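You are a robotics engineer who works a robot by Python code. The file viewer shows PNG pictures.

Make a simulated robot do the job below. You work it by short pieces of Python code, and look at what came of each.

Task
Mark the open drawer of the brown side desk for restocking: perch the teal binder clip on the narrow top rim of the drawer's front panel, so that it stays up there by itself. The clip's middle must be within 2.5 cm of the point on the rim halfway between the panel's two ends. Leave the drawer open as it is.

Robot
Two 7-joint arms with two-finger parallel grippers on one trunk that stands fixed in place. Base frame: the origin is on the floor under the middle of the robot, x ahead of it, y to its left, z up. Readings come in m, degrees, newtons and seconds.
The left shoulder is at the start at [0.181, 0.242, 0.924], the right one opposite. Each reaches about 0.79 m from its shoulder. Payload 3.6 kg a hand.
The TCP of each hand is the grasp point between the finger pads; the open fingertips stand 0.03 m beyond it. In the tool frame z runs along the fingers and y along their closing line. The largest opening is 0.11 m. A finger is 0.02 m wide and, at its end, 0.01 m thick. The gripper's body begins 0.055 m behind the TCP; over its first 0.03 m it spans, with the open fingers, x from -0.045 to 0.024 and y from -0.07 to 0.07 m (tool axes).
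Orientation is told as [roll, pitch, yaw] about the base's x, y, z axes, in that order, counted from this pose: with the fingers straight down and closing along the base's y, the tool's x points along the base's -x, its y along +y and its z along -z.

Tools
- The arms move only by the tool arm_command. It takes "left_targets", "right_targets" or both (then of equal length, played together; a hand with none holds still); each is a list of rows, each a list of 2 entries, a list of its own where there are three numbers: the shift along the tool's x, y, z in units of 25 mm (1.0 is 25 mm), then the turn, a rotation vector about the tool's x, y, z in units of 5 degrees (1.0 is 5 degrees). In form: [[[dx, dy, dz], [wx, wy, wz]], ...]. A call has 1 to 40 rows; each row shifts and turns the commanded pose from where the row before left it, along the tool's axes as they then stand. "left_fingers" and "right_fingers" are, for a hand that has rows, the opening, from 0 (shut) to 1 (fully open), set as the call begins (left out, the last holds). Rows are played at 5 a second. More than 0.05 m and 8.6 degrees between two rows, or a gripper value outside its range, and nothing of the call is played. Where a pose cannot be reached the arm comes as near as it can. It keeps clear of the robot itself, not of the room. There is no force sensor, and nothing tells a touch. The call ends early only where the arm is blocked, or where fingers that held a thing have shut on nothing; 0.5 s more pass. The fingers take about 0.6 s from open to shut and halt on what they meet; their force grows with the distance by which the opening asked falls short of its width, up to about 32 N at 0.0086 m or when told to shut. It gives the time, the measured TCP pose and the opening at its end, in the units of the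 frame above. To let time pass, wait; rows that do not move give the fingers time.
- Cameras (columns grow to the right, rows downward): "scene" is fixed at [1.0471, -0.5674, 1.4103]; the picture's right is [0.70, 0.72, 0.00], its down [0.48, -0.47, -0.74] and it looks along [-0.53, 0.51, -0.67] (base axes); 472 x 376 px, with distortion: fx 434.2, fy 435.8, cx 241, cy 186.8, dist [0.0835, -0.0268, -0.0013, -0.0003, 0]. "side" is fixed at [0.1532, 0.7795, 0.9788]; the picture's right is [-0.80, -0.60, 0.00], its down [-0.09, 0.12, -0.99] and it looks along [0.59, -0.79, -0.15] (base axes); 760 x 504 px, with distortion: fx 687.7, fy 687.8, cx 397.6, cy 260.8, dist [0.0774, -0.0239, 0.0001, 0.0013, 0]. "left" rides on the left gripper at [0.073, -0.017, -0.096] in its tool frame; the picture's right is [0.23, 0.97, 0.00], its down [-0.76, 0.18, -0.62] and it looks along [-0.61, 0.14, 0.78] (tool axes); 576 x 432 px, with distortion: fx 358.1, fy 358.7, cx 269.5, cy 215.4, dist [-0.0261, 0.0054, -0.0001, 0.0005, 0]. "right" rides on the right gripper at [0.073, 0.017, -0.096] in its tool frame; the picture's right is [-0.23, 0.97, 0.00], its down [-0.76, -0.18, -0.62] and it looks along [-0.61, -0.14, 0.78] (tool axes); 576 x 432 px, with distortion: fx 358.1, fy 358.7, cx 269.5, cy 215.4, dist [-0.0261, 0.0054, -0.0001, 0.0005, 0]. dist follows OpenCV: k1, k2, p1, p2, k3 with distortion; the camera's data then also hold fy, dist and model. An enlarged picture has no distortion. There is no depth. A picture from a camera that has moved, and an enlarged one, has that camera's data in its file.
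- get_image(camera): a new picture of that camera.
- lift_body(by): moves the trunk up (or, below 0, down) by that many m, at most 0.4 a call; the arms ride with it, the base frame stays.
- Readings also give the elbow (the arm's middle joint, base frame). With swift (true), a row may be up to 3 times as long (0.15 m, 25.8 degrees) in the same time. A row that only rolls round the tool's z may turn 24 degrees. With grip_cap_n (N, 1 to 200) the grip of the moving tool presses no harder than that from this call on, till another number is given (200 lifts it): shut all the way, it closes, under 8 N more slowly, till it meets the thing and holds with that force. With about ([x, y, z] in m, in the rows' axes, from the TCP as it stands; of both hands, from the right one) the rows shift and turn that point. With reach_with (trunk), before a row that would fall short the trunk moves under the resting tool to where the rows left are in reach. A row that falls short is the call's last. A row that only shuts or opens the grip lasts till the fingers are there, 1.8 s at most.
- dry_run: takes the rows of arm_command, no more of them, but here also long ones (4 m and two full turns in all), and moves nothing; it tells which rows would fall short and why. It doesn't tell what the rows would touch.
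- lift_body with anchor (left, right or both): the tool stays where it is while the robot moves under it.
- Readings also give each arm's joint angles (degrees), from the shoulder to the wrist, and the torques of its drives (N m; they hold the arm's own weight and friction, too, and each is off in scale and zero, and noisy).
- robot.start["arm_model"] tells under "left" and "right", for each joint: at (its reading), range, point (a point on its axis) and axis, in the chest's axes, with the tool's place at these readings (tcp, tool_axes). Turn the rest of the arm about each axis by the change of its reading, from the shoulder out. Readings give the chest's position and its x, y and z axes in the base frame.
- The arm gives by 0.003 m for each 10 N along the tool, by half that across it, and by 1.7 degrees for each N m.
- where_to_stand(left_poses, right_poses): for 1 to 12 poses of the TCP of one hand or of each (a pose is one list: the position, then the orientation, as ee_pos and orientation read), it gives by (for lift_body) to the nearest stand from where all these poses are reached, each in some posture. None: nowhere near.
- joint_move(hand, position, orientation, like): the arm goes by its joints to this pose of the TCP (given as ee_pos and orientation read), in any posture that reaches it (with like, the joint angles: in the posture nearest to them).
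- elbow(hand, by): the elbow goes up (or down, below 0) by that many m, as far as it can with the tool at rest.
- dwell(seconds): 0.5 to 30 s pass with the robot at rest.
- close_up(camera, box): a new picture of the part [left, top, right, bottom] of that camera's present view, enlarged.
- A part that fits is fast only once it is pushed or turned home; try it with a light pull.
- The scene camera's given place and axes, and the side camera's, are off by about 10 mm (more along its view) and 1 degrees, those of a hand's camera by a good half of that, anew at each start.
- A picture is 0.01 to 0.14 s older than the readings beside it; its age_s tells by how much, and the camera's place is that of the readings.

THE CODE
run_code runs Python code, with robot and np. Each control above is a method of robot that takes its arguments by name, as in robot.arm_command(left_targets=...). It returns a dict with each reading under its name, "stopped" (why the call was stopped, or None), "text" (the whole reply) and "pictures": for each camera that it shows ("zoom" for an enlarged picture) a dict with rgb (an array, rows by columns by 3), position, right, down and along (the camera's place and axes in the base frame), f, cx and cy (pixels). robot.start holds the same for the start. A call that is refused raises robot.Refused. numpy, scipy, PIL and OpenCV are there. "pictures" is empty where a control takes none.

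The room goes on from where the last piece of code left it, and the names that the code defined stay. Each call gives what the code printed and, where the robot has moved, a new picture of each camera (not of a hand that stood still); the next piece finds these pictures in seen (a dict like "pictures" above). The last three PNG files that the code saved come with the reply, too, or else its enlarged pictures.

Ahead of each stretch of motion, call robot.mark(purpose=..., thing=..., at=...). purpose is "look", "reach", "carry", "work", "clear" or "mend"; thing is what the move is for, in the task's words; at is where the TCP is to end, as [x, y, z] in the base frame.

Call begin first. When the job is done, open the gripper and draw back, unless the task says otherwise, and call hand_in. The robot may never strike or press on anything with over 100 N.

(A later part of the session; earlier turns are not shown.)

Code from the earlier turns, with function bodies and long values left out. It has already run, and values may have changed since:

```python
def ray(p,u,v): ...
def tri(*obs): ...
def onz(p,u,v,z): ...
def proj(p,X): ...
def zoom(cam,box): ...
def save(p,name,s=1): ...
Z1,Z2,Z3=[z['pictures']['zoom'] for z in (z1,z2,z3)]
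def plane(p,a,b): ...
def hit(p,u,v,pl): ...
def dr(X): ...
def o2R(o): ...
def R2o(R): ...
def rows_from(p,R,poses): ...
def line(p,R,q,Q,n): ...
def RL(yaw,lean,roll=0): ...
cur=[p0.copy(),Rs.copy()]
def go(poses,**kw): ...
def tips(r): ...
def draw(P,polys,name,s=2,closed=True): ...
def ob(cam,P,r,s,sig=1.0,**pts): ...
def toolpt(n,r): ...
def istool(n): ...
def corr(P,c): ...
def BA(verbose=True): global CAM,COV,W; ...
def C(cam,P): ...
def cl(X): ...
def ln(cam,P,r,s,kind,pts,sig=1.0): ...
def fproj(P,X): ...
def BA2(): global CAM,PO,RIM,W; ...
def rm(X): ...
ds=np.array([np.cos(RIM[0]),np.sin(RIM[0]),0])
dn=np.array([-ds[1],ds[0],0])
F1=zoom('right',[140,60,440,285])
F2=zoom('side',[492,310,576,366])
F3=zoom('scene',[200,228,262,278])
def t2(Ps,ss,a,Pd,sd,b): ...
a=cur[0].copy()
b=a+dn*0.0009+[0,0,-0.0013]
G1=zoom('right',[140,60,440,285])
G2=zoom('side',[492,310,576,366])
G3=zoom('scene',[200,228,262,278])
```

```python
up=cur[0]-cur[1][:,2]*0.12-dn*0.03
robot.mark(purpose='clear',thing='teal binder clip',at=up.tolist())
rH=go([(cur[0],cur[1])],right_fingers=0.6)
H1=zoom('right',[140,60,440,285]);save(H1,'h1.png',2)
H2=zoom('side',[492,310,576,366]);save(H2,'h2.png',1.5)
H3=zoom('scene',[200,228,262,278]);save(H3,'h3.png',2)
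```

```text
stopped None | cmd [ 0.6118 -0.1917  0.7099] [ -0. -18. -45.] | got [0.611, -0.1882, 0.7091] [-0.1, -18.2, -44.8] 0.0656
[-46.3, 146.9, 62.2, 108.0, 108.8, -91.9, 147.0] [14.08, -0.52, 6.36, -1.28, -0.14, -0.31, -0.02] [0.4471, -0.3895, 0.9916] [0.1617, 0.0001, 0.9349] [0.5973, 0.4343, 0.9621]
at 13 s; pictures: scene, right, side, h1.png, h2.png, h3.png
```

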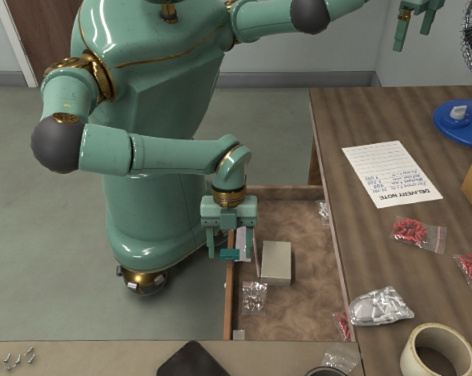

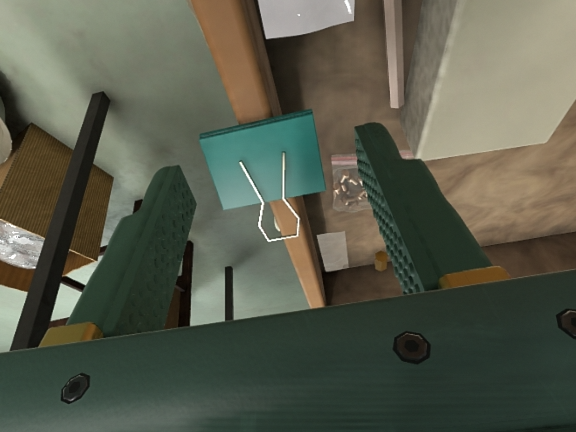

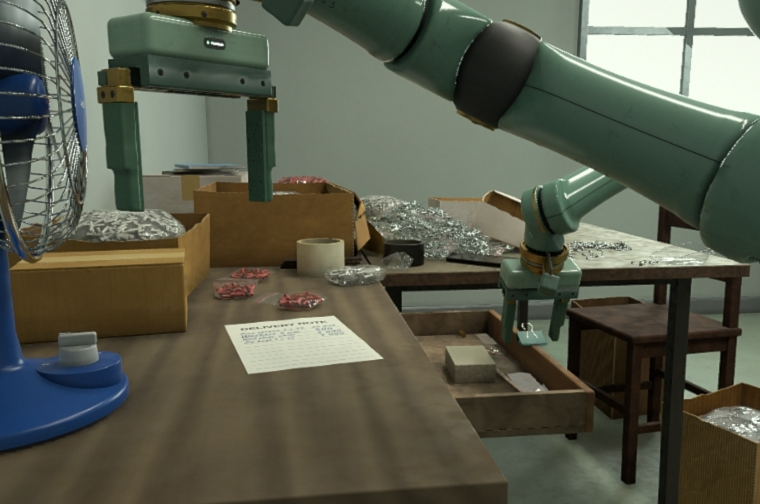

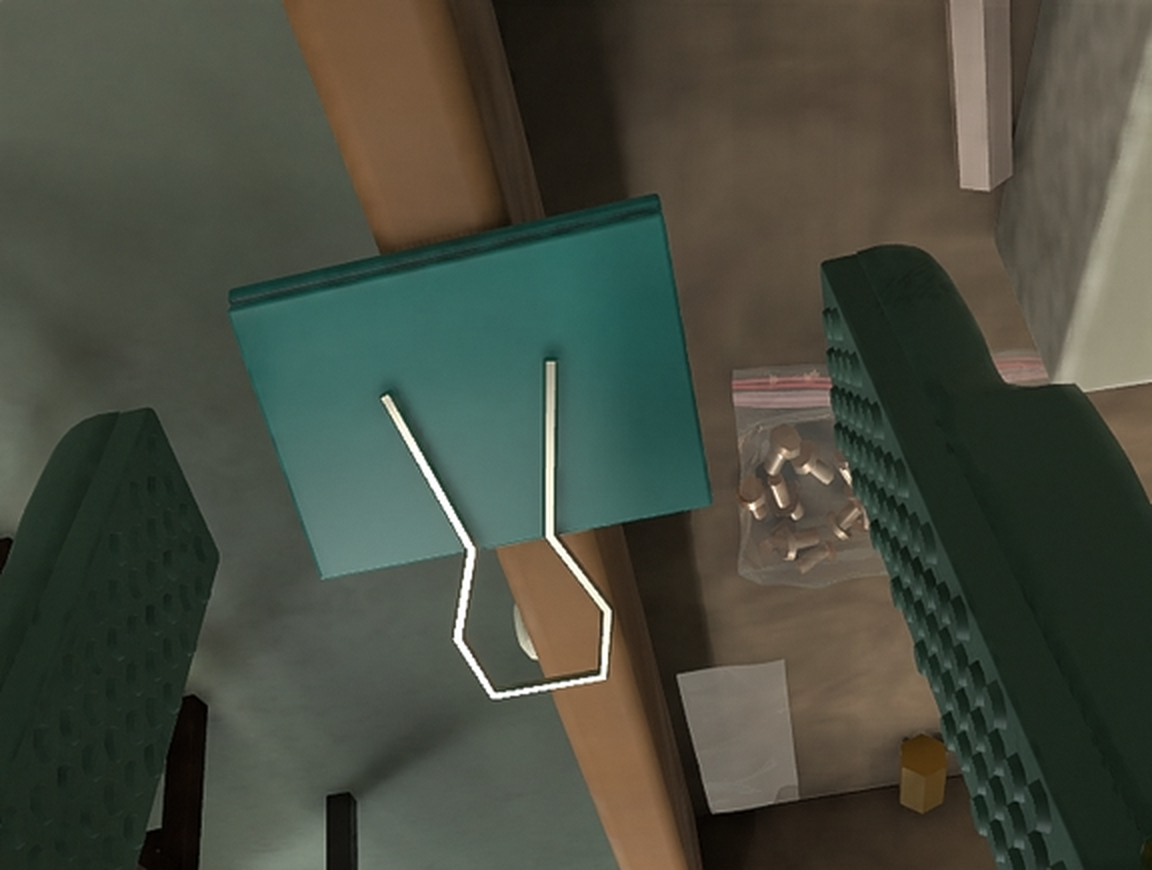

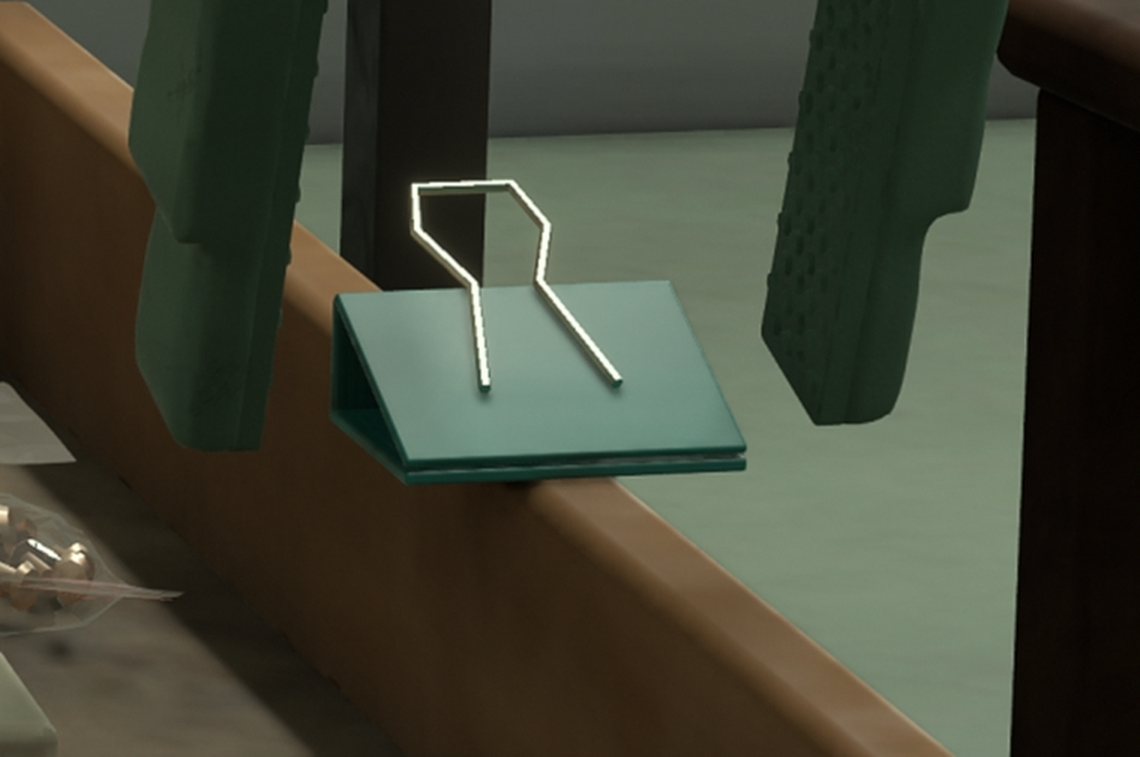

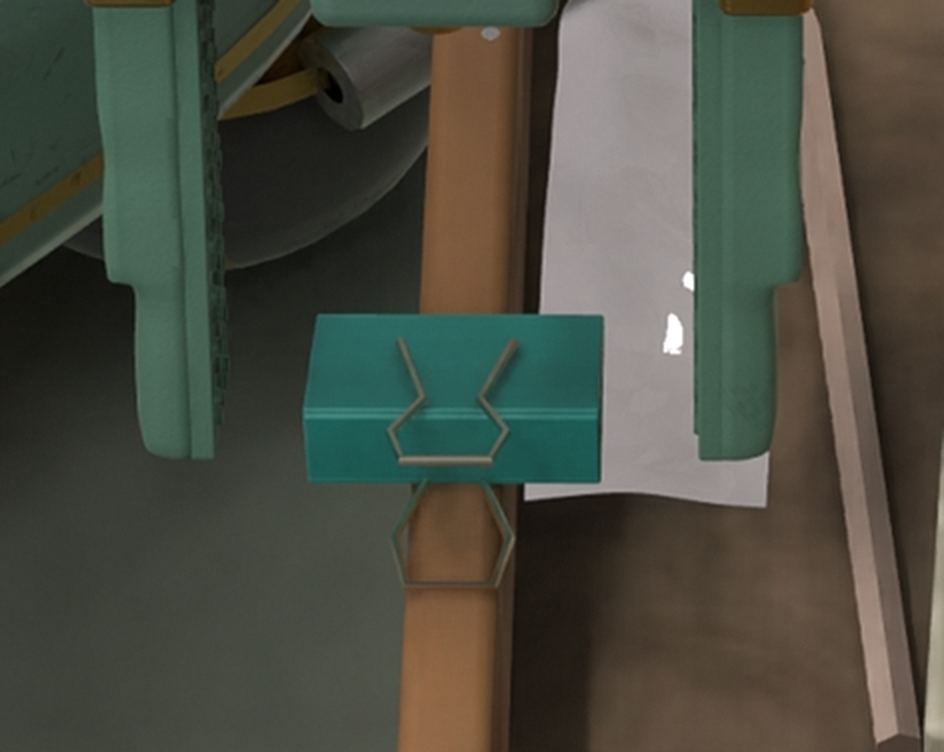

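```python
a=cur[0].copy();zt=cur[1][:,2]
path=[(a-zt*0.12*t-dn*0.03*u,cur[1]) for t,u in ((0.12,0),(0.35,0),(0.62,0.3),(0.86,0.72),(1,1))]
t=robot.dry_run(right_targets=rows_from(cur[0],cur[1],path))['text'];print(t)
if 'every row' in t:
    robot.mark(purpose='clear',thing='teal binder clip',at=path[-1][0].tolist())
    rI=go(path,right_fingers=1.0)
    I2=zoom('side',[492,310,576,366]);save(I2,'i2.png',1.5)
    I3=zoom('scene',[200,228,262,278]);save(I3,'i3.png',2)
    I4=zoom('scene',[190,170,390,360]);save(np.hstack([Z3['rgb'],I4['rgb']]),'i4.png',1.3)
```

```text
every row is in reach
stopped None | cmd [ 0.5644 -0.1868  0.824 ] [ -0. -18. -45.] | got [0.5626, -0.1854, 0.8228] [0.0, -18.1, -44.8] 0.1103
[-29.5, 143.9, 65.5, 117.1, 128.3, -101.7, 151.5] [12.14, 1.1, 5.58, -2.83, -0.04, -0.44, -0.03] [0.4085, -0.4077, 1.0676] [0.1625, -0.0008, 0.9347] [0.5976, 0.4342, 0.9618]
at 15 s; pictures: scene, right, side, i2.png, i3.png, i4.png
```

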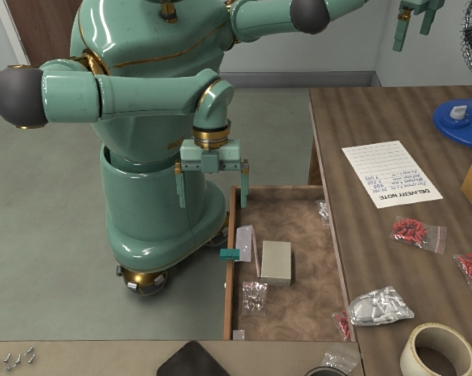

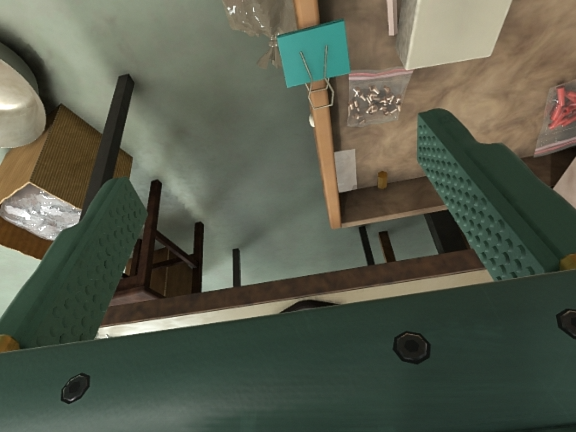

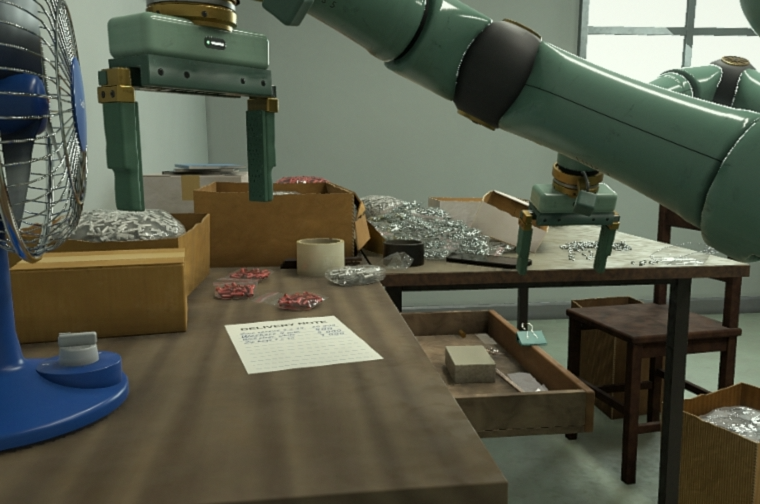

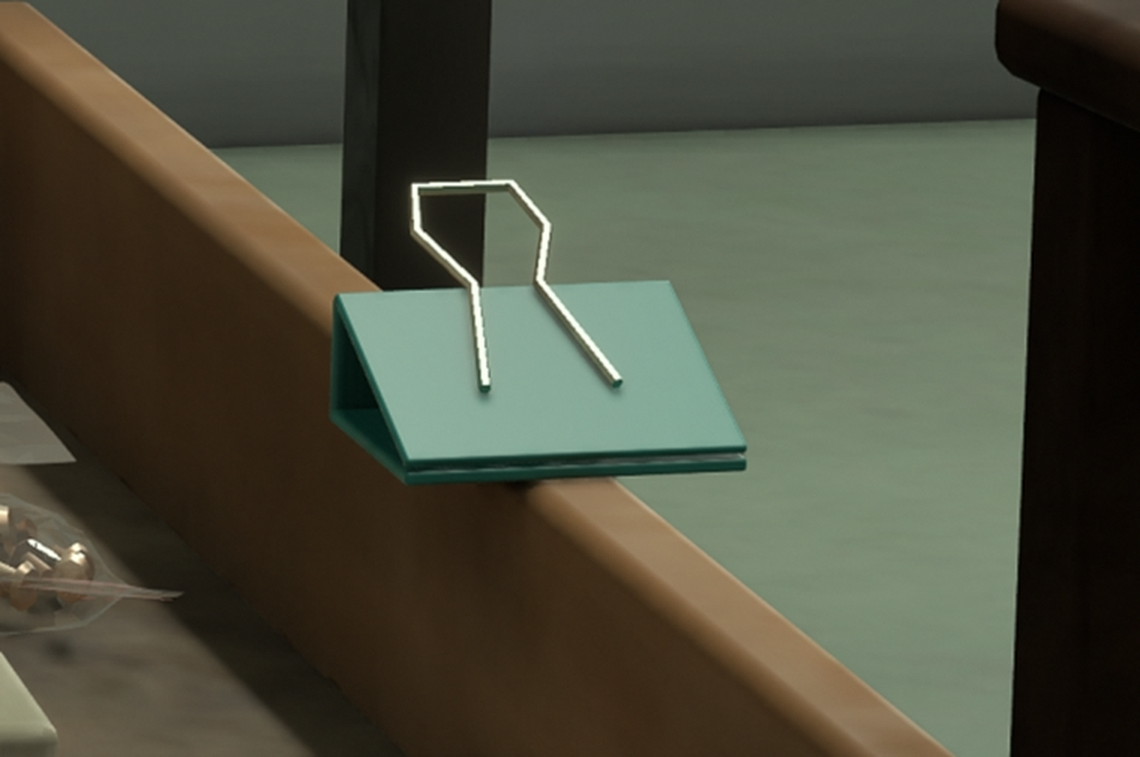

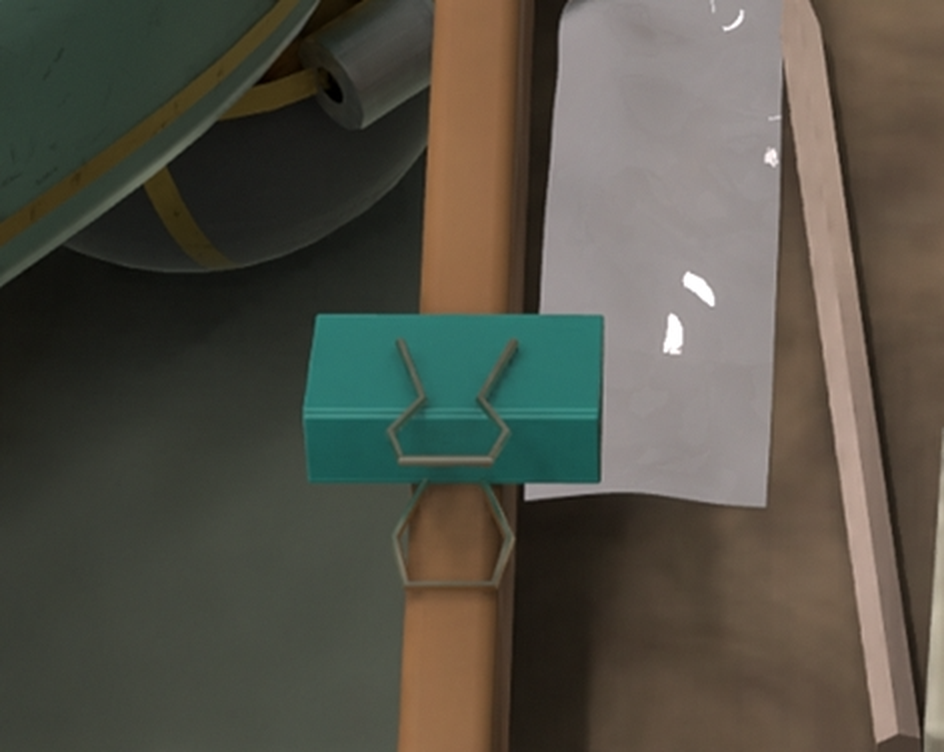

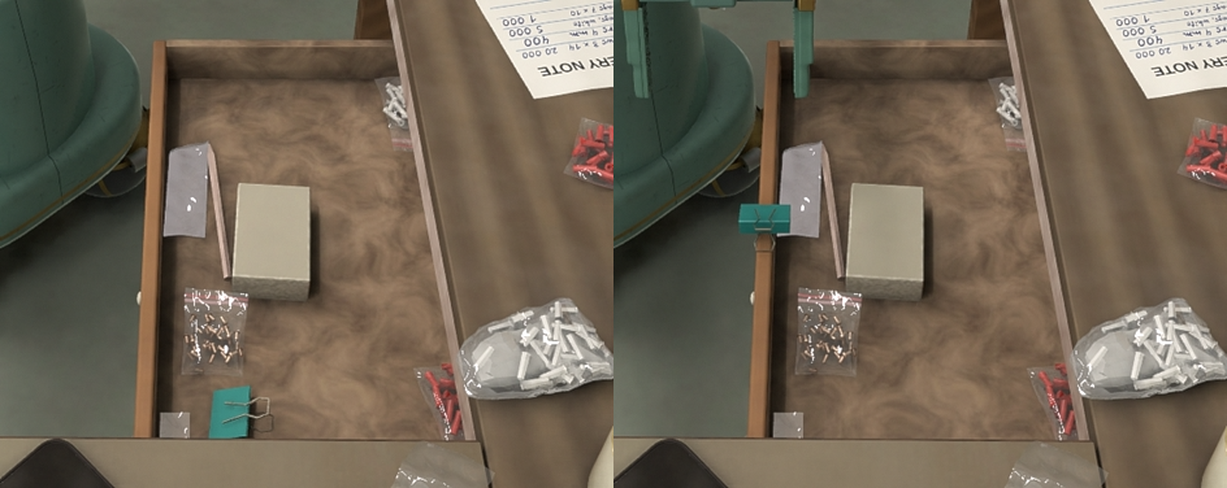

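```python
pts={n:t2(I3,2,a_,I2,1.5,b_) for n,a_,b_ in [('tipR',(317,314),(746,446)),('tipL',(604,316),(407,459)),('topR',(303,409),(669,280)),('topL',(601,410),(335,294)),('hTR',(399,460),(512,184)),('hTL',(492,461),(415,188))]}
m=np.mean([rm(W[n]) for n in ('rimLi','rimLo','rimRi','rimRo')],0)
print(pts);body=np.mean([pts[n] for n in ('tipR','tipL','topR','topL')],0)
print('body middle from rim midpoint (mm)',body-m,np.linalg.norm(body-m))
print('right end by the hand camera',rm(onz(C('right',seen['right']),336,228,RIM[3])))
```

```text
{'tipR': array([-18.9 , -20.58,   3.65]), 'tipL': array([-18.85,  20.27,   3.62]), 'topR': array([  7.99, -20.64,  16.25]), 'topL': array([ 7.73, 20.53, 16.05]), 'hTR': array([23.14, -6.36, 24.54]), 'hTL': array([23.03,  6.01, 24.43])}
body middle from rim midpoint (mm) [-5.3462  0.1397 10.0246] 11.361982930342638
right end by the hand camera [220.3133  -2.4716   0.    ]
at 15 s; pictures: none, as the robot has not moved
```

Request:
hand_in()

```text
Handed in.
```

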